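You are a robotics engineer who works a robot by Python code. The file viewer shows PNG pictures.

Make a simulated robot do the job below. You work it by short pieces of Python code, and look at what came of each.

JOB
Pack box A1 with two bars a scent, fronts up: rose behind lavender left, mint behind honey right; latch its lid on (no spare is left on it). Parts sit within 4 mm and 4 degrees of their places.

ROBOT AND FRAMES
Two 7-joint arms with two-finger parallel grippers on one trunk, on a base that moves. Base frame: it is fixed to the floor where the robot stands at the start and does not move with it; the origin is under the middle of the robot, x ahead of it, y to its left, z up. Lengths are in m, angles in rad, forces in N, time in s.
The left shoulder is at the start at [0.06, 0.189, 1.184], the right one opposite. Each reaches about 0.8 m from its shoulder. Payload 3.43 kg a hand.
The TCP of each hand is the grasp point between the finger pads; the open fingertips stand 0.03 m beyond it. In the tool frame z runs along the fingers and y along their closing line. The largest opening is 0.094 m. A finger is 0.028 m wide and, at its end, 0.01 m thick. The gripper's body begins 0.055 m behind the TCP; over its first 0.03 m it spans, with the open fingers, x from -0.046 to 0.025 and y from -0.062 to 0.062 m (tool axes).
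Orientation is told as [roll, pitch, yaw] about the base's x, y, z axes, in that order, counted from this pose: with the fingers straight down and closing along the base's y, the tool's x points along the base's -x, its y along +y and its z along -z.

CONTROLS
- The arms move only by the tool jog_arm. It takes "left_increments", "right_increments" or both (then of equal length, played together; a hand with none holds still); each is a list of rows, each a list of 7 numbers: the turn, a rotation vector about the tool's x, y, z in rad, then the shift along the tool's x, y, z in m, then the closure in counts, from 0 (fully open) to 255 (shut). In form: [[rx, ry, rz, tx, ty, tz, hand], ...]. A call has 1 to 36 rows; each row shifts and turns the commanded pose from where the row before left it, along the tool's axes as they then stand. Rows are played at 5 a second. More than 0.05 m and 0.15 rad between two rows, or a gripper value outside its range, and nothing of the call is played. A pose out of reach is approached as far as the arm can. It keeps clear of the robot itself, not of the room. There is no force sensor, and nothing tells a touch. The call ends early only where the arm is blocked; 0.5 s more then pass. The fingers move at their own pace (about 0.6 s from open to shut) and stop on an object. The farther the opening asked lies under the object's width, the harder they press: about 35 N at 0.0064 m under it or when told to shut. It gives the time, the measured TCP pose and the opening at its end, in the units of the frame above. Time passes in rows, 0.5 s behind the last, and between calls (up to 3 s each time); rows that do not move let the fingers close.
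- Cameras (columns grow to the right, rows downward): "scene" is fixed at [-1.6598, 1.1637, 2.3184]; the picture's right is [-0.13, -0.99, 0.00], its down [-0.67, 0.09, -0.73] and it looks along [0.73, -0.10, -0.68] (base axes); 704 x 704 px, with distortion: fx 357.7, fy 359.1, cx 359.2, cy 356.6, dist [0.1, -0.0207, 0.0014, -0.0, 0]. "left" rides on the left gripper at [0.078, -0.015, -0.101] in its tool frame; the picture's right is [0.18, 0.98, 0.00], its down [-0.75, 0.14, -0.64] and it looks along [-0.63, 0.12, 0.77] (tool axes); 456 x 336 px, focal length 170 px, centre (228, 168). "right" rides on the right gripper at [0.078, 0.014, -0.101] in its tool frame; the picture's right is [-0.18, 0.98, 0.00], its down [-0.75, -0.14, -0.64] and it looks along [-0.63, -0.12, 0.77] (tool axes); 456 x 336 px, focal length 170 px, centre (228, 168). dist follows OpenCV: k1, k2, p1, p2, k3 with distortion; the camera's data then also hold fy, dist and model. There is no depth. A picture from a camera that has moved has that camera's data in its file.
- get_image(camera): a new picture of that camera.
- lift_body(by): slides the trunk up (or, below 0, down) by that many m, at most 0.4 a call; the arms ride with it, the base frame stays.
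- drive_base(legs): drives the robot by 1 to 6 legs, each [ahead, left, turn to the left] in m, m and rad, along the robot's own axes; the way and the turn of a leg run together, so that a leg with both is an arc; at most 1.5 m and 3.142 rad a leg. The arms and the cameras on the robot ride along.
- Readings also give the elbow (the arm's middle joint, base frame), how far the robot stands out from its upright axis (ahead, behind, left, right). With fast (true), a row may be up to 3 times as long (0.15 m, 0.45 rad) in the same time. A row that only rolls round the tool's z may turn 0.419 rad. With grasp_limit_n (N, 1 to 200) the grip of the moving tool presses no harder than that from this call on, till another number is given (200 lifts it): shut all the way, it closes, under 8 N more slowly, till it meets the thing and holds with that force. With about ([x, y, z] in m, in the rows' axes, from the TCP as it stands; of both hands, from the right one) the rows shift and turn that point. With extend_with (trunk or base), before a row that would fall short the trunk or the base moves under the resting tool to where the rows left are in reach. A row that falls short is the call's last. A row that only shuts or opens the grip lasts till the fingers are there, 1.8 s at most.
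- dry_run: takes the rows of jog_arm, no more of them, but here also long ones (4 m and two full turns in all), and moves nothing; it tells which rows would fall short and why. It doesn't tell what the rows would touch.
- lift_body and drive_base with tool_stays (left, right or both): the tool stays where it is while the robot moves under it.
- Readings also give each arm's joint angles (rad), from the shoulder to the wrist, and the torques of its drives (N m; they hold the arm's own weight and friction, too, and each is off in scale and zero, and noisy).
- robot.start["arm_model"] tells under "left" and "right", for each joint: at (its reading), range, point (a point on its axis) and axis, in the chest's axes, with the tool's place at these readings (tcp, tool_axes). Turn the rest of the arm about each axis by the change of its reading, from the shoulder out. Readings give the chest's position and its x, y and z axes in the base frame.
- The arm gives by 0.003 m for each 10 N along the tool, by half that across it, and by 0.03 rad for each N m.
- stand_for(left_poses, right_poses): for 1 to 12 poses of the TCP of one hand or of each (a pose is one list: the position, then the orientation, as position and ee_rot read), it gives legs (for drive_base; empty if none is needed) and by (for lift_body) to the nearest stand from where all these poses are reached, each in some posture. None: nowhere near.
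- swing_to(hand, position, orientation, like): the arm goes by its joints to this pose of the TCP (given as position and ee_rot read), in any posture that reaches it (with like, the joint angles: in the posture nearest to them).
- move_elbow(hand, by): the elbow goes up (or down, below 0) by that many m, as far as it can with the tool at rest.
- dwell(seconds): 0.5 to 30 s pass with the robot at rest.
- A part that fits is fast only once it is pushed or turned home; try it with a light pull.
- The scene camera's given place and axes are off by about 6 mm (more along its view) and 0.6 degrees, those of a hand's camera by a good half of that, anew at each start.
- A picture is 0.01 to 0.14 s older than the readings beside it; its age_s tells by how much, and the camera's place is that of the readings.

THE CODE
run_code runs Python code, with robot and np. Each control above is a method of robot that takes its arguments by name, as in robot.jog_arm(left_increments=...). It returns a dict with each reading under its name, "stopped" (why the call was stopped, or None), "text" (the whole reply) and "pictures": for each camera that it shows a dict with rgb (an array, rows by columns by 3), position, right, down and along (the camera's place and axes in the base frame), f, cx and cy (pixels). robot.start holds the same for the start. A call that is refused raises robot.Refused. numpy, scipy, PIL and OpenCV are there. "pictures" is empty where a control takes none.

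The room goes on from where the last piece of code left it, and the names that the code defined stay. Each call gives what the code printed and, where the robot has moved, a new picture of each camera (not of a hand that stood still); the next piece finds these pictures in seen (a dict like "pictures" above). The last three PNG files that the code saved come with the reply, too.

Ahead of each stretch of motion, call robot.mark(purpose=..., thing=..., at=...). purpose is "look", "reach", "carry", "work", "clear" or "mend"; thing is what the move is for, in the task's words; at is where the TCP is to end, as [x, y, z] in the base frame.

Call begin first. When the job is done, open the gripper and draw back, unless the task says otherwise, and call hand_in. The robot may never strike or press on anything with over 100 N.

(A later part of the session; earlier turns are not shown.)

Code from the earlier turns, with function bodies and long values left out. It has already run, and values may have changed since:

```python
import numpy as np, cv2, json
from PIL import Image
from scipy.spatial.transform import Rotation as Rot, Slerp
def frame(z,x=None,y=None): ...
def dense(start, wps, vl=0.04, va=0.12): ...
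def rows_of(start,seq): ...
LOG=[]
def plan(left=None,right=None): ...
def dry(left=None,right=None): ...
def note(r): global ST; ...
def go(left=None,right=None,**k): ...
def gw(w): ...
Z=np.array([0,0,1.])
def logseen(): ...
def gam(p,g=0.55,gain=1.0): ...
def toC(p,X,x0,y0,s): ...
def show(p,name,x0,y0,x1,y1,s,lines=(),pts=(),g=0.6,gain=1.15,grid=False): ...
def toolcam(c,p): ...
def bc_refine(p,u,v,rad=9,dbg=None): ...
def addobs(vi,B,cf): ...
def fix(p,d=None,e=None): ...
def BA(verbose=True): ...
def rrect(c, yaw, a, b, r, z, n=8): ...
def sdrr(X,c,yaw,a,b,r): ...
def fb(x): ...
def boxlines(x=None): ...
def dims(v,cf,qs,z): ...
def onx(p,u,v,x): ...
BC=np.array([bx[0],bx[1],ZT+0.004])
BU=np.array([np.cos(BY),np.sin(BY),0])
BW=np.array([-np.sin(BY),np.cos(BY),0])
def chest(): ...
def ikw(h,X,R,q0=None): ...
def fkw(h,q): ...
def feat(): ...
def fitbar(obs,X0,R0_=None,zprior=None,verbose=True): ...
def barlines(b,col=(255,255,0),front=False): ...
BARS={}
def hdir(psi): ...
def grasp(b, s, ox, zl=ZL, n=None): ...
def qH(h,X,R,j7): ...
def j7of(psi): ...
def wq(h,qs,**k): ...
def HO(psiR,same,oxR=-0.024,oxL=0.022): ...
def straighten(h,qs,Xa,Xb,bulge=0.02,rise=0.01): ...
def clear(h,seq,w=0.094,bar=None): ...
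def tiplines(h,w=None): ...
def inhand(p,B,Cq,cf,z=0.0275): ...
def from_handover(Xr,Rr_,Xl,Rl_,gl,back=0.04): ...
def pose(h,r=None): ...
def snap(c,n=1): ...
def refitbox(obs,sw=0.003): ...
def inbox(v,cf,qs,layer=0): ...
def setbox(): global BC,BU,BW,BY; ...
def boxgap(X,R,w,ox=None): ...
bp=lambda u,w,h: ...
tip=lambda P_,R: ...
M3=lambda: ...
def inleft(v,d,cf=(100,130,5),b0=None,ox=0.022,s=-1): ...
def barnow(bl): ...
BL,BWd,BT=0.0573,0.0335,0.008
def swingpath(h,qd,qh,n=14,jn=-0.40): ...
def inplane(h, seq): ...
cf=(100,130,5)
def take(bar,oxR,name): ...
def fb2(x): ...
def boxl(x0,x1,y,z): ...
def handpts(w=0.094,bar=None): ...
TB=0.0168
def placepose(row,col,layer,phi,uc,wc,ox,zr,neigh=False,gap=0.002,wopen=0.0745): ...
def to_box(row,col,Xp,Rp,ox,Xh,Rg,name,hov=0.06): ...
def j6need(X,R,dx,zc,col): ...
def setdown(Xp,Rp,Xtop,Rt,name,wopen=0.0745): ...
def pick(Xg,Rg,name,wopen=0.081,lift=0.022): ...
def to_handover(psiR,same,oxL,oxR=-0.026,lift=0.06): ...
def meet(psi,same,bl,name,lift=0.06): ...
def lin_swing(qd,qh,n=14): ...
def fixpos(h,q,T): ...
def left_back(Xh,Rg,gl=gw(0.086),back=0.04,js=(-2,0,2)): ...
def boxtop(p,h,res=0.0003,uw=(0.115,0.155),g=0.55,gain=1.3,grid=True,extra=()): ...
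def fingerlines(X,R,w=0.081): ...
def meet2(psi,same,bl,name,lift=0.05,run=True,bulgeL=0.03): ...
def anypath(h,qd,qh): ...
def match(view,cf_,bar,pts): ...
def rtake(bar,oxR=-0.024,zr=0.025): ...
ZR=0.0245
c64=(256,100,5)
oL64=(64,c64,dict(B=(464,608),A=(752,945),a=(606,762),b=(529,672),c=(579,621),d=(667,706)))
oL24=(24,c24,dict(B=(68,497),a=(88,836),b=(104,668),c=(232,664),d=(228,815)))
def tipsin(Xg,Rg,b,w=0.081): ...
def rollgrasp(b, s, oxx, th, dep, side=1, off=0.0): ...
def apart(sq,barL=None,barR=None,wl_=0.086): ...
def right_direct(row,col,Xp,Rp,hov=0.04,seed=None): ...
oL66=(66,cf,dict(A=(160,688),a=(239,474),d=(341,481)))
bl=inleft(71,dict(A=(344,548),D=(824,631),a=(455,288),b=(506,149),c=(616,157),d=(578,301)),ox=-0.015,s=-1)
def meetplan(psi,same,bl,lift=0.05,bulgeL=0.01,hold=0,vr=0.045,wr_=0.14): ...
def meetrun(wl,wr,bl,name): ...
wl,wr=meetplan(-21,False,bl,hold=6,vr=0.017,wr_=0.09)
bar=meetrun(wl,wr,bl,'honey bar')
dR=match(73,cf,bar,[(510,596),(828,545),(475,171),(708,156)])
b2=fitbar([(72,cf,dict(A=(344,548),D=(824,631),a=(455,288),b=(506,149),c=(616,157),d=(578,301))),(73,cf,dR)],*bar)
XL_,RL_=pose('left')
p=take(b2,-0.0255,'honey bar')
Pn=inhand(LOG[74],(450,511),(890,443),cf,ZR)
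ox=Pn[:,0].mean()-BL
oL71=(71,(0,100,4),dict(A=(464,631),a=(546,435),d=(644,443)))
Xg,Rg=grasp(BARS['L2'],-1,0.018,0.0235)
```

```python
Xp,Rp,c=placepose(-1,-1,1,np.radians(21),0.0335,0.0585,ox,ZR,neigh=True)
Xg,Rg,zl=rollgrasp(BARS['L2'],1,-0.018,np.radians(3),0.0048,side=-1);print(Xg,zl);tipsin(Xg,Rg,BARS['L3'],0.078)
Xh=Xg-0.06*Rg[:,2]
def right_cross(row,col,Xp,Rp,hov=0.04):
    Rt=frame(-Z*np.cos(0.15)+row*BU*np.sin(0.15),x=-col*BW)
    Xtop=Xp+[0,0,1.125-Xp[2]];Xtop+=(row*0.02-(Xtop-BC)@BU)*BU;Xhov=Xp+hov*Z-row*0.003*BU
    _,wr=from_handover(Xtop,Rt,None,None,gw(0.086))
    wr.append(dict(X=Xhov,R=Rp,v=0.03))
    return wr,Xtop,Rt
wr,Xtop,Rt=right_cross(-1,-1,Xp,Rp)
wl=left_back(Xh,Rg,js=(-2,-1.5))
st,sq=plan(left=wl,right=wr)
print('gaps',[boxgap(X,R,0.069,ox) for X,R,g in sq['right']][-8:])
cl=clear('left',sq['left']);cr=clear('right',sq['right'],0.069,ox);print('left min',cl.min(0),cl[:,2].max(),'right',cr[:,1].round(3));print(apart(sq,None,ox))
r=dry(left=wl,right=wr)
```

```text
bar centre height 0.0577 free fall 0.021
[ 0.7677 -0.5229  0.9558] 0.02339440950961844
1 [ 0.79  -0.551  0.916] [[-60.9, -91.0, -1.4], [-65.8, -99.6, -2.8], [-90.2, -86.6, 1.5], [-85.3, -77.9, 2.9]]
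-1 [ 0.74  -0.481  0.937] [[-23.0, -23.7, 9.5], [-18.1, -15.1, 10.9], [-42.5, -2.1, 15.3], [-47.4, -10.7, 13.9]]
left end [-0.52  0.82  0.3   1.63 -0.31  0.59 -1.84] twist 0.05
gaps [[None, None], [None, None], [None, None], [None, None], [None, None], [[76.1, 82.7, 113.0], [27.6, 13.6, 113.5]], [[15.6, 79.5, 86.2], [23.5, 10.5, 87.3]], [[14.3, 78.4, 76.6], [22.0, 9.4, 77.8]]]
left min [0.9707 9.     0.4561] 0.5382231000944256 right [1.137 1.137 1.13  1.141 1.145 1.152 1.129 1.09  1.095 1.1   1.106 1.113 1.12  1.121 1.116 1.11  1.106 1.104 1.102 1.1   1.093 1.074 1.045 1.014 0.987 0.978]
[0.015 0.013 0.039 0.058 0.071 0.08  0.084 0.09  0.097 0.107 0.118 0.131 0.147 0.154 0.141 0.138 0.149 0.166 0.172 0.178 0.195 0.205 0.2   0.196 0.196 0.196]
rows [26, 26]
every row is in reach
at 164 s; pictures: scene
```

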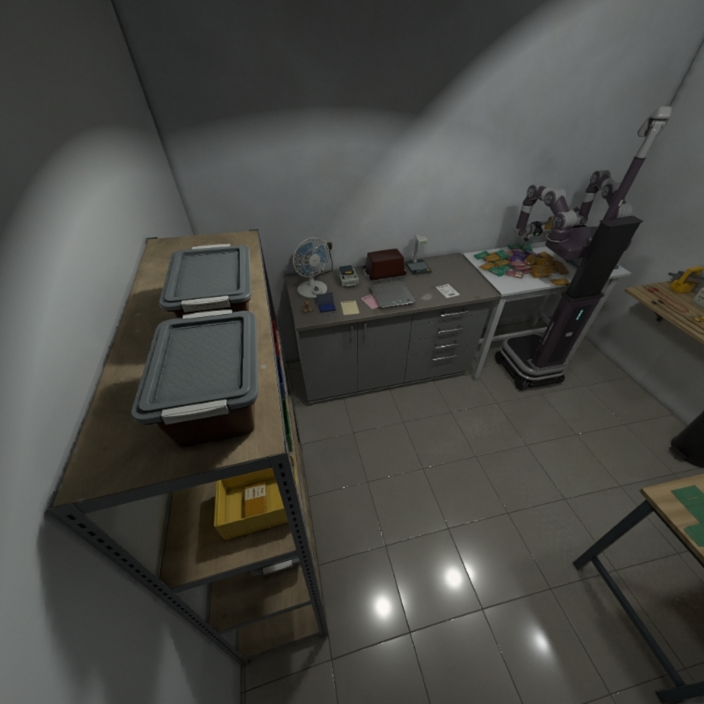

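```python
robot.mark(purpose="carry",thing="honey bar",at=[float(a) for a in Xp])
r=go(left=wl,right=wr)
pl,pr=snap('left',3),snap('right',5)
show(fix(pl),'a.png',100,130,360,336,5,barlines(BARS['L2'])+fingerlines(Xg,Rg,0.078),g=0.7)
show(fix(pr),'b.png',0,100,456,336,3,boxlines(),g=0.5,gain=1.3)
Image.fromarray(boxtop(fix(pr),BT+TB,res=0.00025,uw=(0.1,0.14))).save('c.png')
```

```text
left rows 26 t 170.9 pos [ 0.7725 -0.5358  1.0153] err mm [-0.5  0.6  1.3] rot err [-0.004  0.    -0.001] w 0.0863 q [-0.513, 1.115, -0.131, 1.855, -0.36, 0.497, -1.789]
right rows 26 t 170.9 pos [ 0.8319 -0.9189  1.023 ] err mm [0.2 0.2 1.5] rot err [ 0.003 -0.003 -0.002] w 0.0682 q [0.351, 0.991, 0.29, 1.342, -0.192, 0.859, 1.299]
chest [0.3784, -0.6143, 1.3348] log 74
snap left 75
snap right 76
at 171 s; pictures: scene, right, left, a.png, b.png, c.png
```

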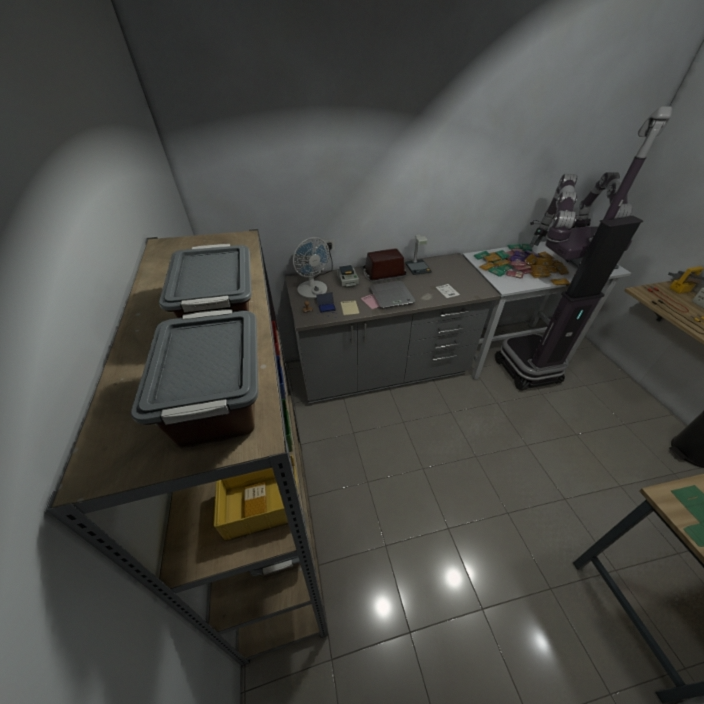

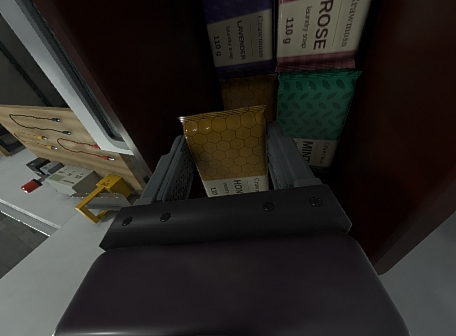

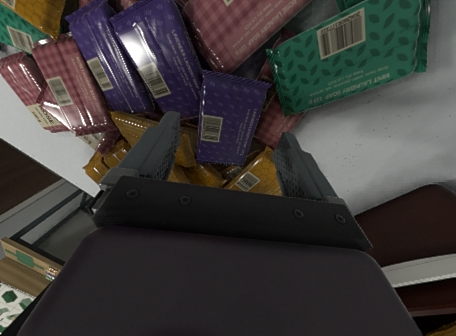

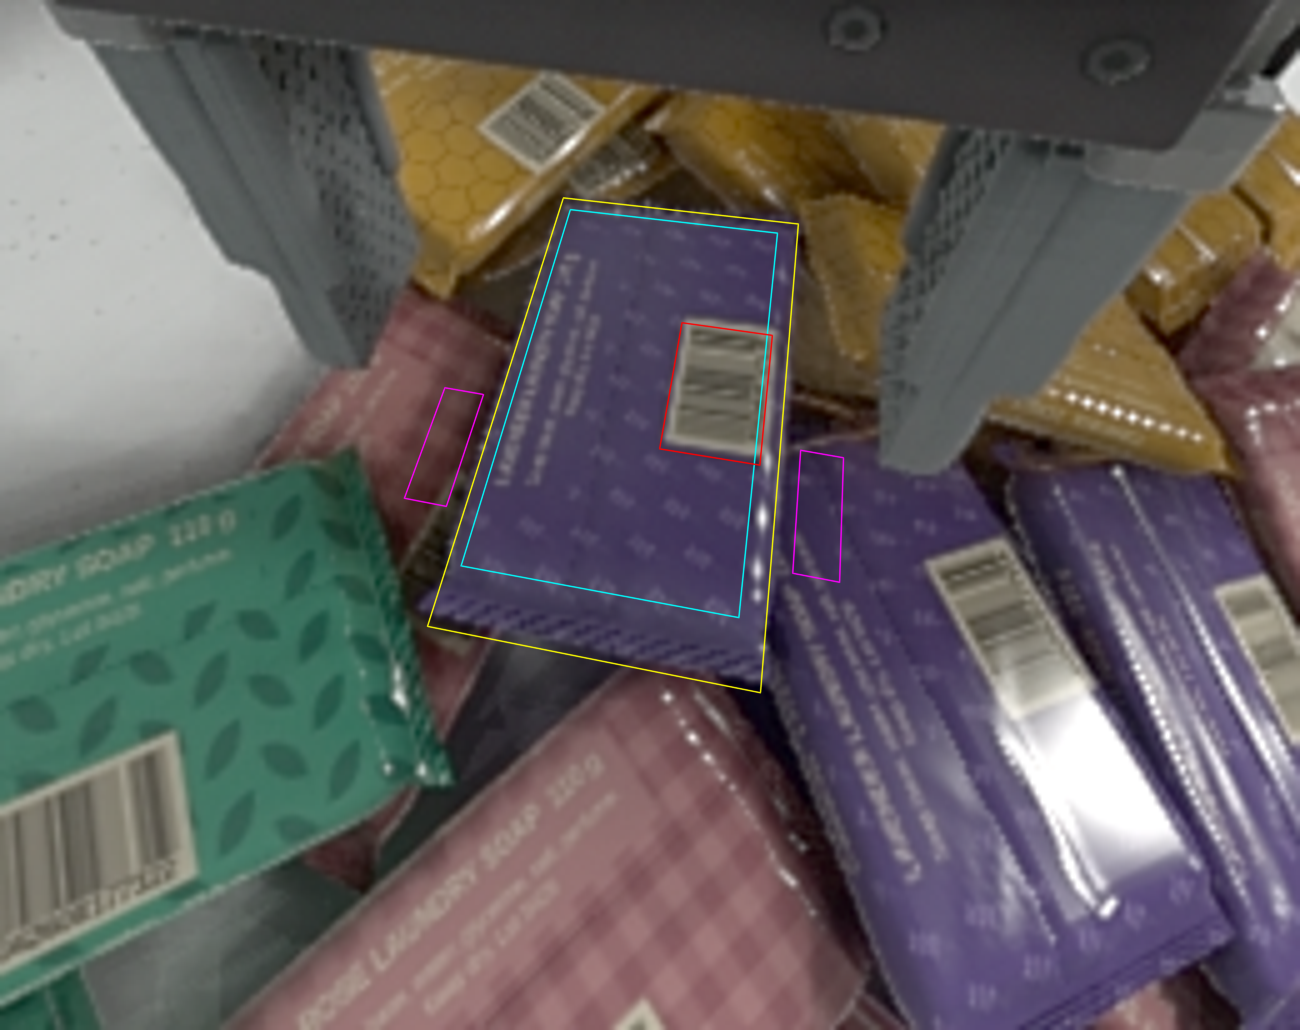

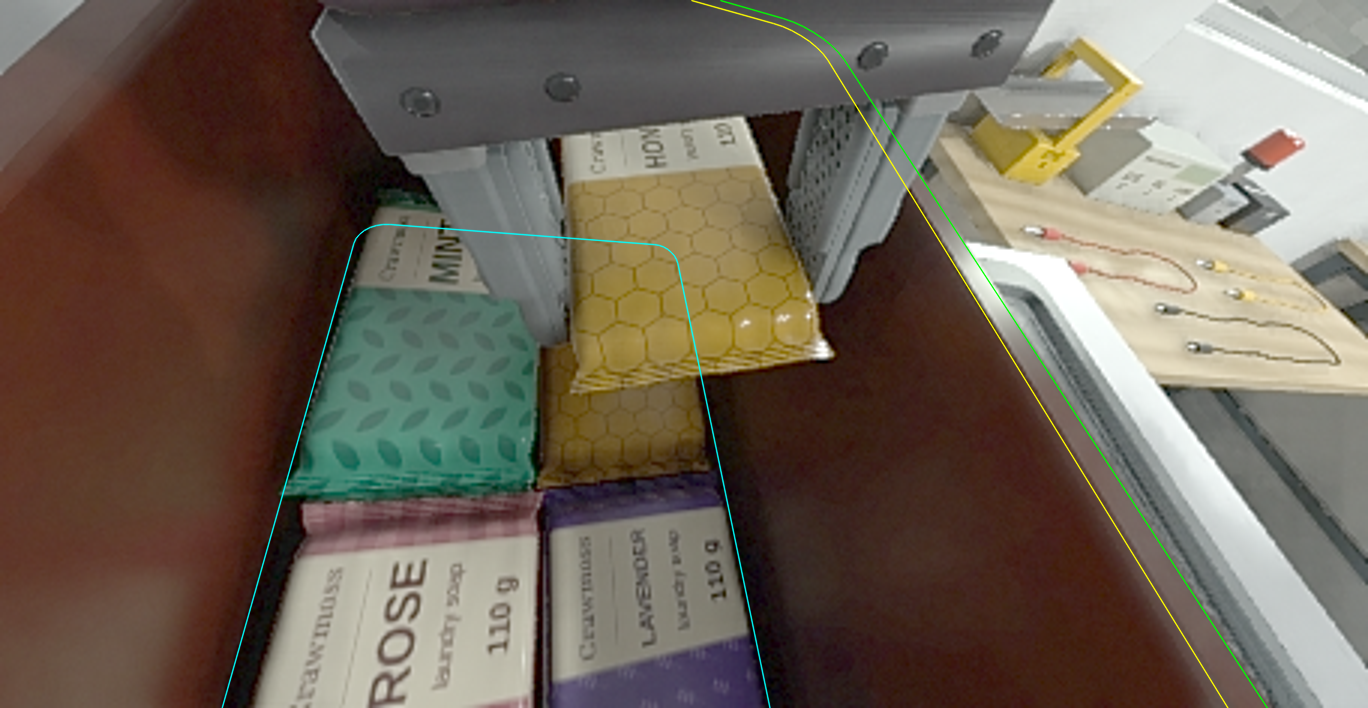

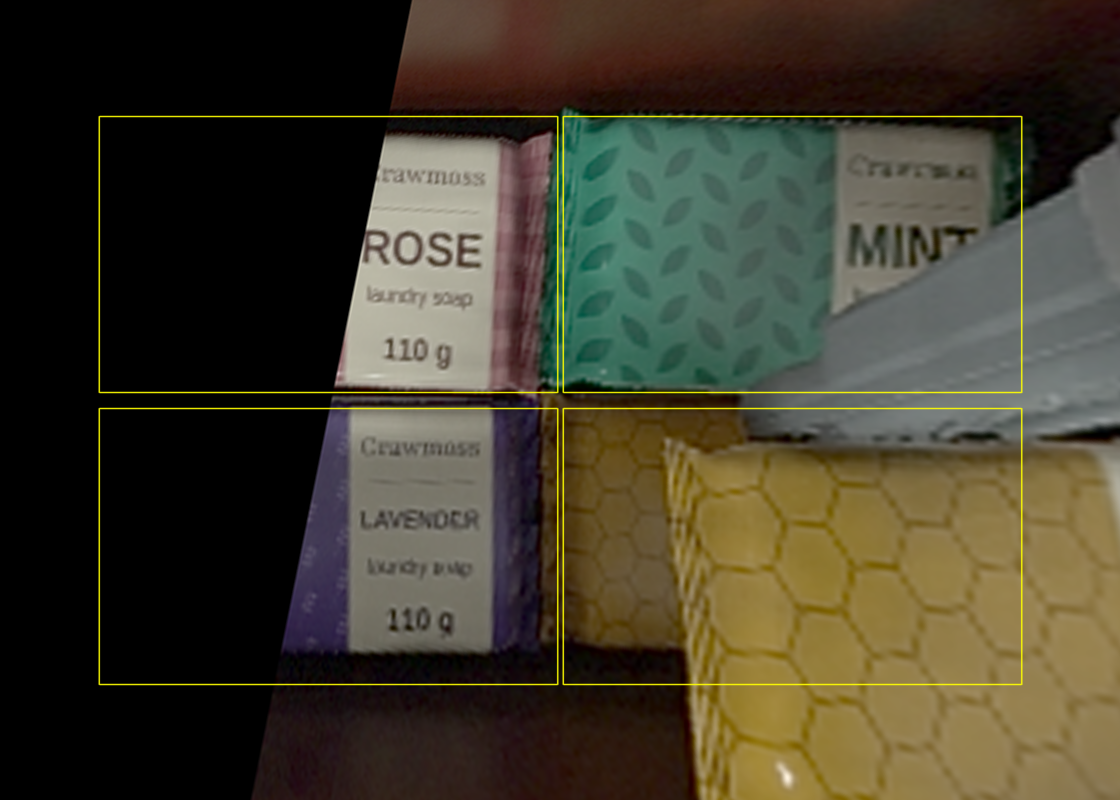

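```python
setdown(Xp,Rp,Xtop,Rt,'honey bar')
Image.fromarray(boxtop(fix(LOG[-1]),BT+TB,res=0.00025,uw=(0.1,0.14))).save('a.png')
oL75=(75,cf,dict(B=(757,686),C=(416,606),a=(776,330),b=(761,459),c=(663,445),d=(684,318)))
b1=fitbar([oL75],*BARS['L2']);b2=fitbar([oL75,oL71,oL66,oL64,oL24],*BARS['L2'])
```

```text
right rows 4 t 172.1 pos [ 0.829  -0.9201  0.98  ] err mm [ 0.2 -0.4 -1.5] rot err [-0.003  0.001  0.009] w 0.0682 q [0.351, 1.098, 0.304, 1.274, -0.215, 0.812, 1.316]
chest [0.3785, -0.6143, 1.3348] log 76
snap right 77
at [ 0.8 -0.1 -1.7]
right rows 2 t 172.9 pos [ 0.8293 -0.9218  0.9806] err mm [-0.3 -2.2  0.8] rot err [0.002 0.    0.002] w 0.0742 q [0.353, 1.101, 0.302, 1.271, -0.213, 0.815, 1.312]
chest [0.3785, -0.6143, 1.3348] log 77
snap right 78
rows [6]
every row is in reach
right rows 6 t 174.6 pos [ 0.8332 -0.9178  1.1254] err mm [-0.2  1.   0.4] rot err [-0.001 -0.002 -0.001] w 0.0742 q [0.387, 0.585, 0.33, 1.609, -0.098, 0.749, 1.187]
chest [0.3777, -0.6152, 1.3277] log 78
snap right 79
c [ 0.7504 -0.5287  0.9342] x [0.833 0.546 0.088] y [-0.55   0.797  0.251] n [ 0.067 -0.258  0.964] sd [1.1 0.7 1.9] [3.5 2.7 1. ] res 2.1 0.82
c [ 0.7505 -0.5284  0.9329] x [0.822 0.566 0.058] y [-0.559  0.785  0.268] n [ 0.107 -0.253  0.962] sd [0.2 0.3 0.4] [1.3 1.  0.5] res 3.7 1.54
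at 175 s; pictures: scene, right, b.png, c.png, a.png
```

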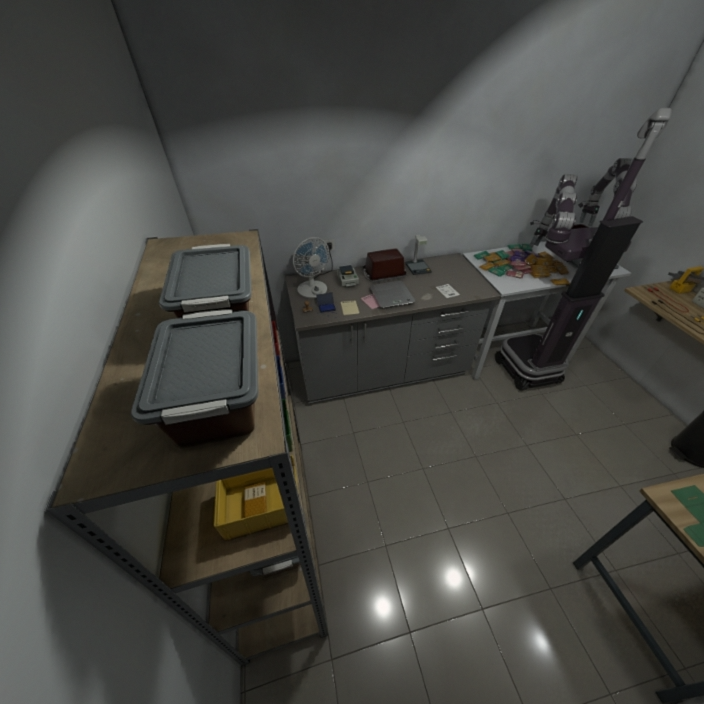

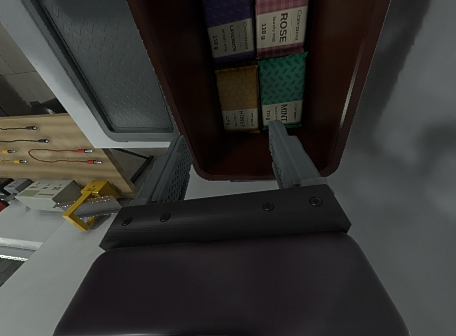

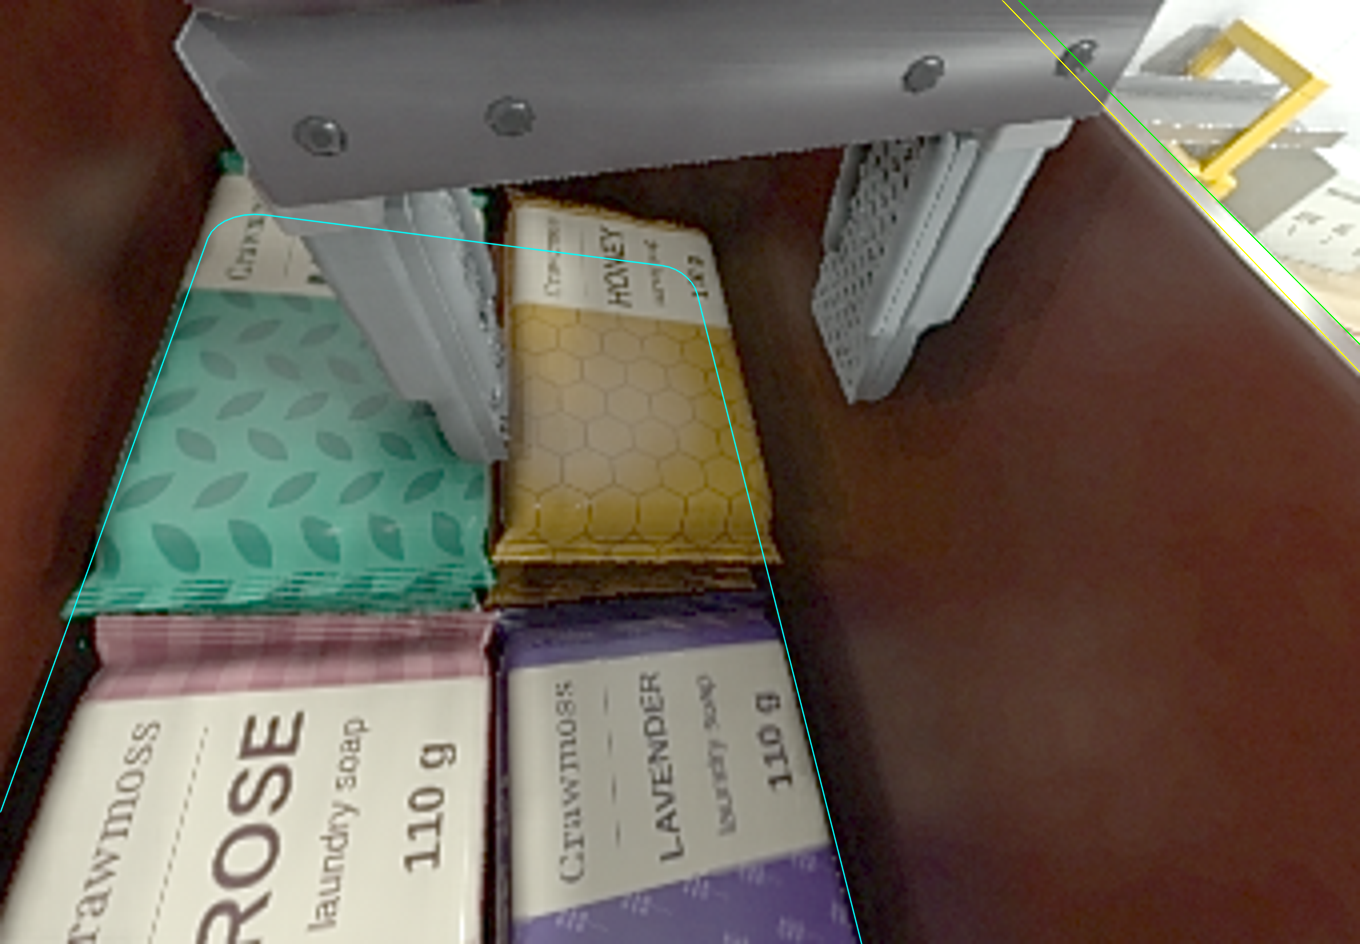

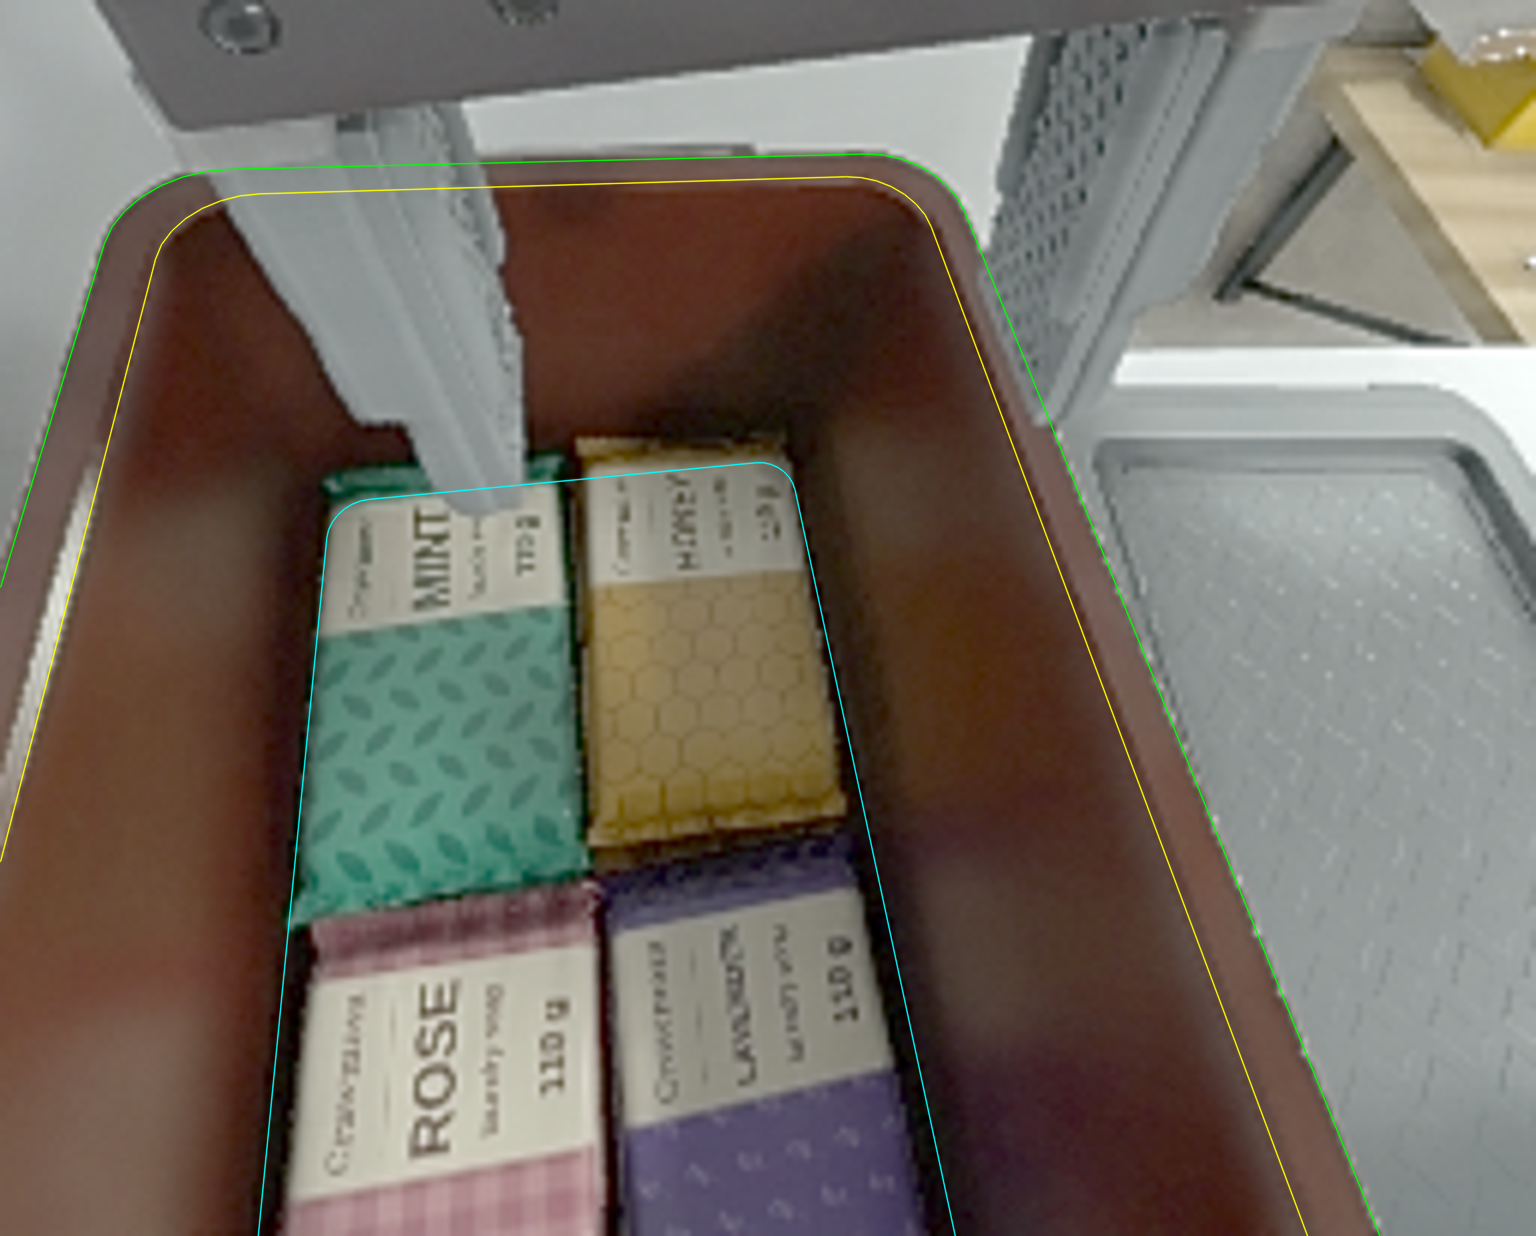

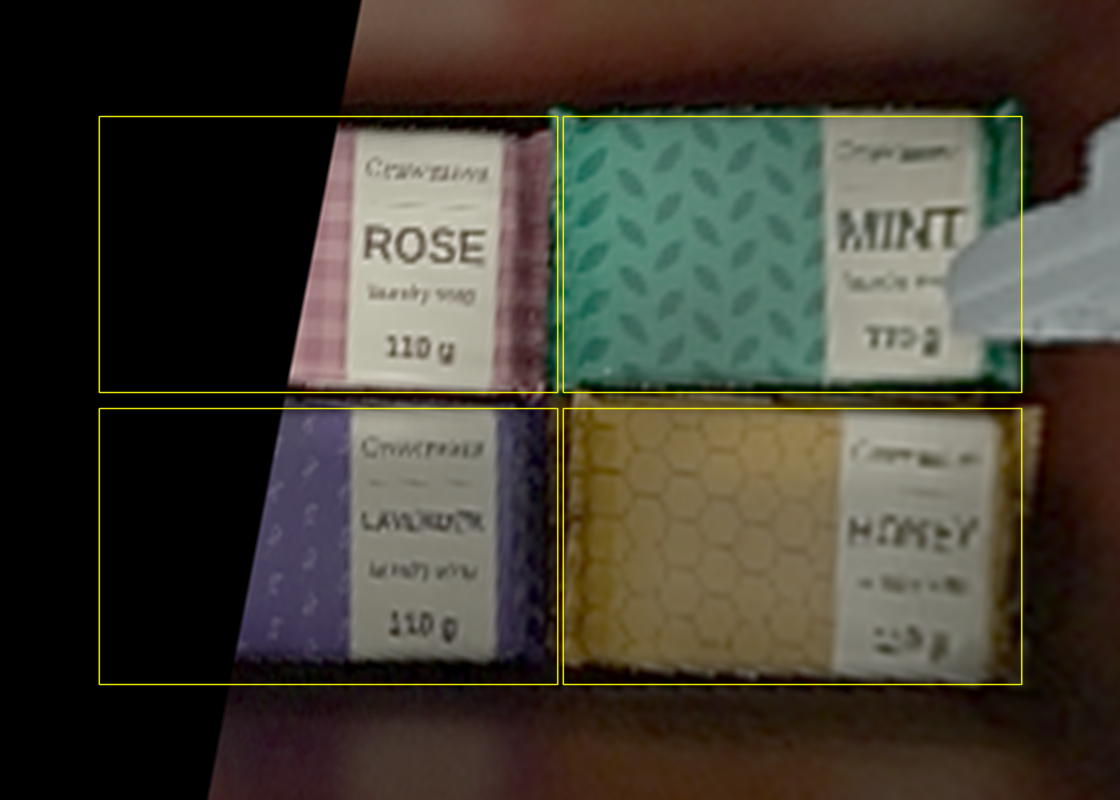

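```python
b=((b1[0]+2*b2[0])/3,Rot.from_matrix(np.array([b1[1],b2[1],b2[1]])).mean().as_matrix())
Xg,Rg,zl=rollgrasp(b,1,-0.018,np.radians(1.5),0.0055,side=-1);print(Xg,zl);tipsin(Xg,Rg,BARS['L3'],0.079)
r=dry(left=[dict(X=Xg-0.03*Rg[:,2],R=Rg,g=gw(0.079),v=0.025),dict(X=Xg,v=0.018,stop=1)]);assert 'every row' in r['text']
pick(Xg,Rg,'lavender bar',wopen=0.079)
```

```text
[ 0.7672 -0.524   0.9574] 0.023596895283378376
1 [ 0.79  -0.552  0.918] [[-61.9, -91.6, 0.4], [-66.8, -100.2, -1.0], [-91.1, -86.8, 3.0], [-86.2, -78.3, 4.4]]
-1 [ 0.74  -0.482  0.939] [[-22.8, -23.8, 11.5], [-17.9, -15.3, 12.9], [-42.2, -1.9, 16.9], [-47.1, -10.5, 15.5]]
rows [5]
every row is in reach
left rows 8 t 176.8 pos [ 0.7685 -0.5239  0.9573] err mm [ 1.3  0.1 -0.1] rot err [-0.002  0.001  0.003] w 0.068 q [-0.497, 1.23, -0.08, 1.787, -0.48, 0.408, -1.686]
chest [0.3773, -0.6153, 1.3278] log 79
left rows 4 t 178.0 pos [ 0.7693 -0.5308  0.978 ] err mm [-1.  -1.8 -0.6] rot err [-0.001 -0.004 -0.   ] w 0.068 q [-0.508, 1.173, -0.087, 1.819, -0.445, 0.436, -1.71]
chest [0.3779, -0.6151, 1.3277] log 79
snap left 80
at 178 s; pictures: scene, left, a.png
```

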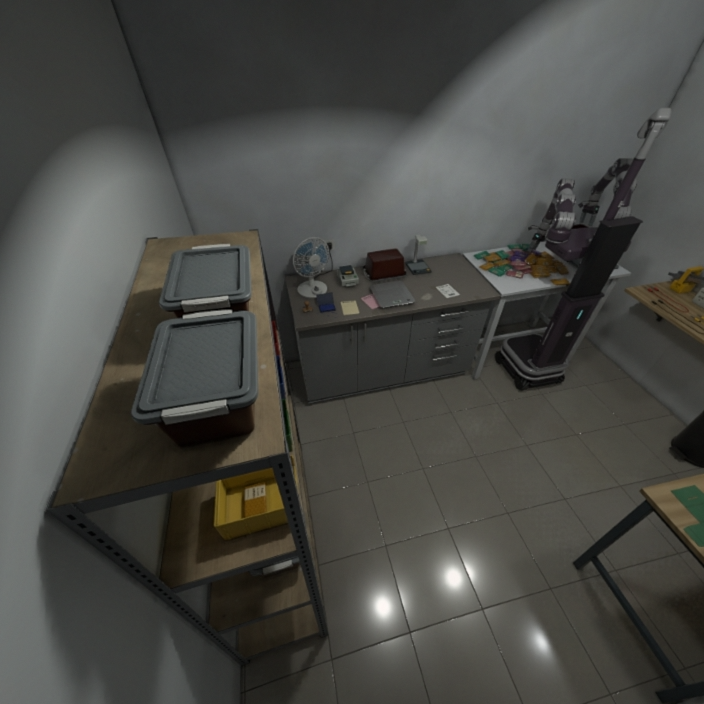

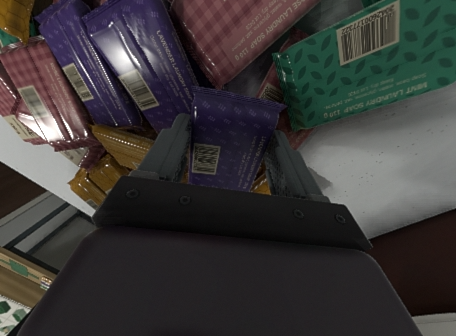

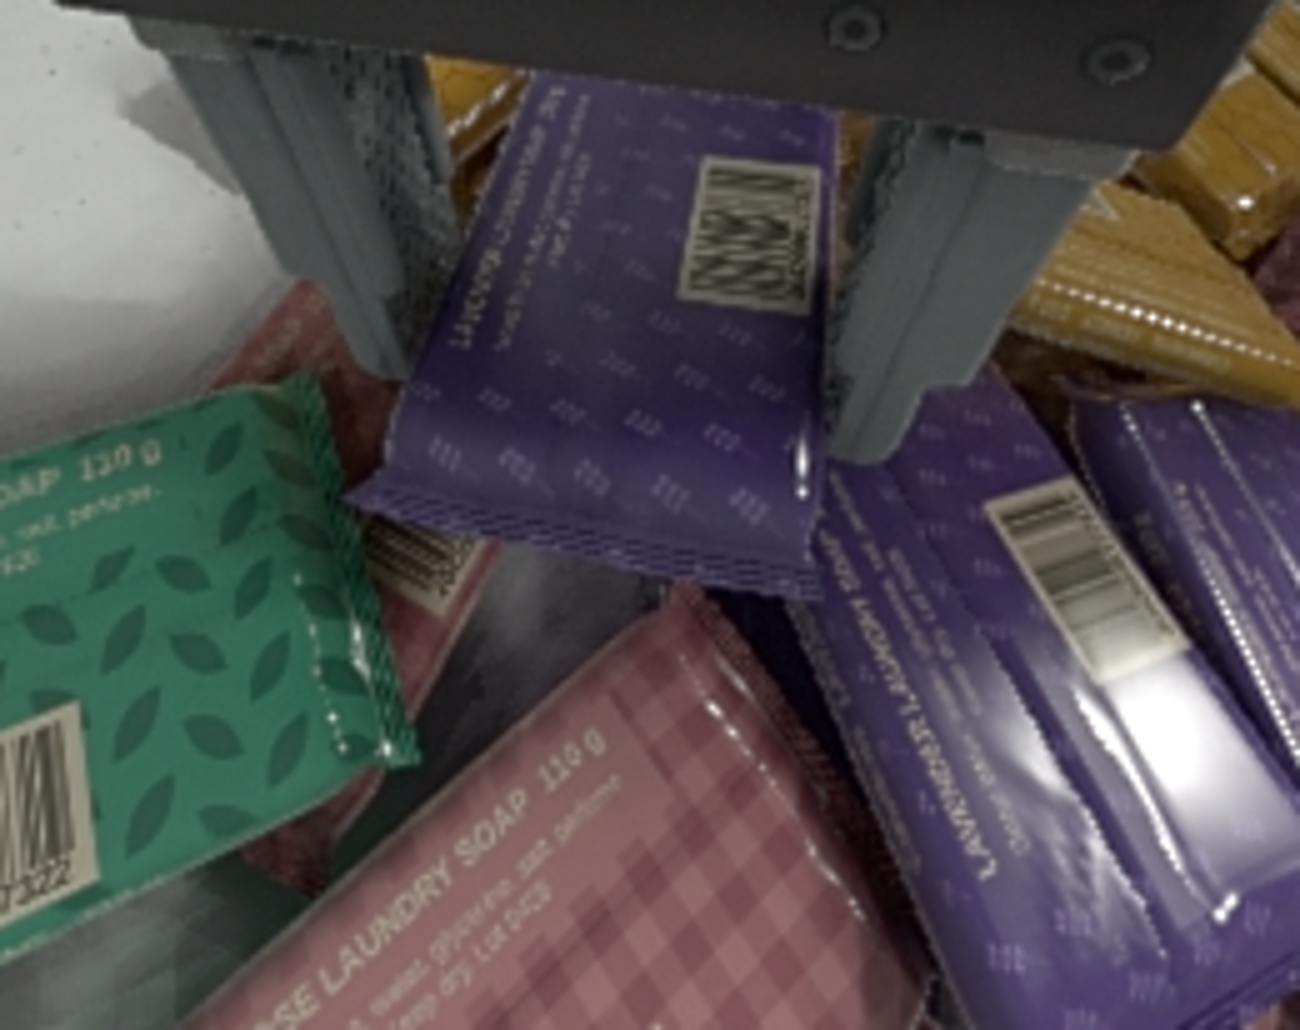

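```python
dL=dict(B=(821,600),C=(344,498),a=(824,170),b=(810,314),c=(677,297),d=(704,155))
bl=inleft(80,dL,ox=-0.018,s=1)
wl,wr=meetplan(-25,False,bl,hold=0,vr=0.03,wr_=0.13)
```

```text
c [-0.0185 -0.0007  0.0218] x [ 0.998  0.016 -0.057] y [ 0.015 -1.    -0.018] n [-0.057  0.017 -0.998] sd [0.8 0.4 1. ] [2.2 1.2 0.8] res 2.6 1.01
twist 0.01 -0.26 [ 0.3   0.81  0.47  1.86 -1.87 -1.57  2.7 ]
left min z [0.941 0.966 0.989 1.008 1.019 1.024 1.028 1.034 1.042 1.055 1.061 1.065 1.068 1.071 1.075 1.077 1.078 1.08  1.061 1.042 1.026 1.02  1.02 ] over box 9.0 right min z over box 1.092 depth 0.534
sideways gap [0.188 0.174 0.164 0.155 0.134 0.116 0.097 0.083 0.074 0.069 0.067 0.069 0.074 0.073 0.063 0.056 0.051 0.048 0.045 0.044 0.043 0.038 0.035]
rows [23, 23]
every row is in reach
at 178 s; pictures: scene
```

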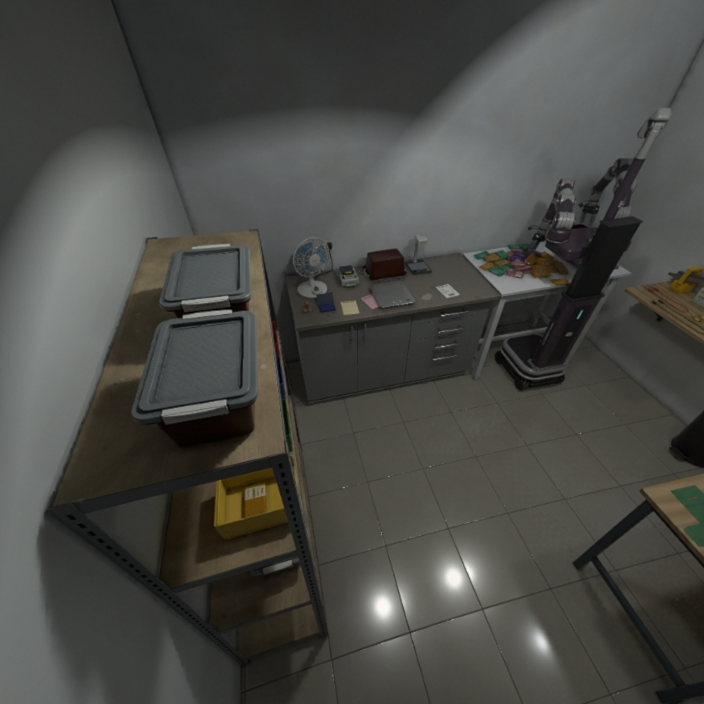

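```python
bar=meetrun(wl,wr,bl,'lavender bar')
show(fix(LOG[50]),'c.png',30,160,230,336,7,g=0.8)
```

```text
left rows 23 t 183.8 pos [ 0.7495 -0.5517  1.1396] err mm [ 0.7 -0.6  1.4] rot err [0.002 0.003 0.001] w 0.068 q [0.12, 1.164, 0.031, 2.026, -1.695, -1.559, -0.517]
right rows 23 t 183.8 pos [ 0.739  -0.6519  1.1769] err mm [-1.5 -0.9 -1.7] rot err [ 0.    -0.003 -0.006] w 0.0858 q [0.304, 0.894, 0.293, 1.993, -1.869, -1.559, 2.662]
chest [0.3767, -0.6145, 1.3247] log 80
snap left 81
snap right 82
at 184 s; pictures: scene, right, left, a.png, b.png, c.png
```

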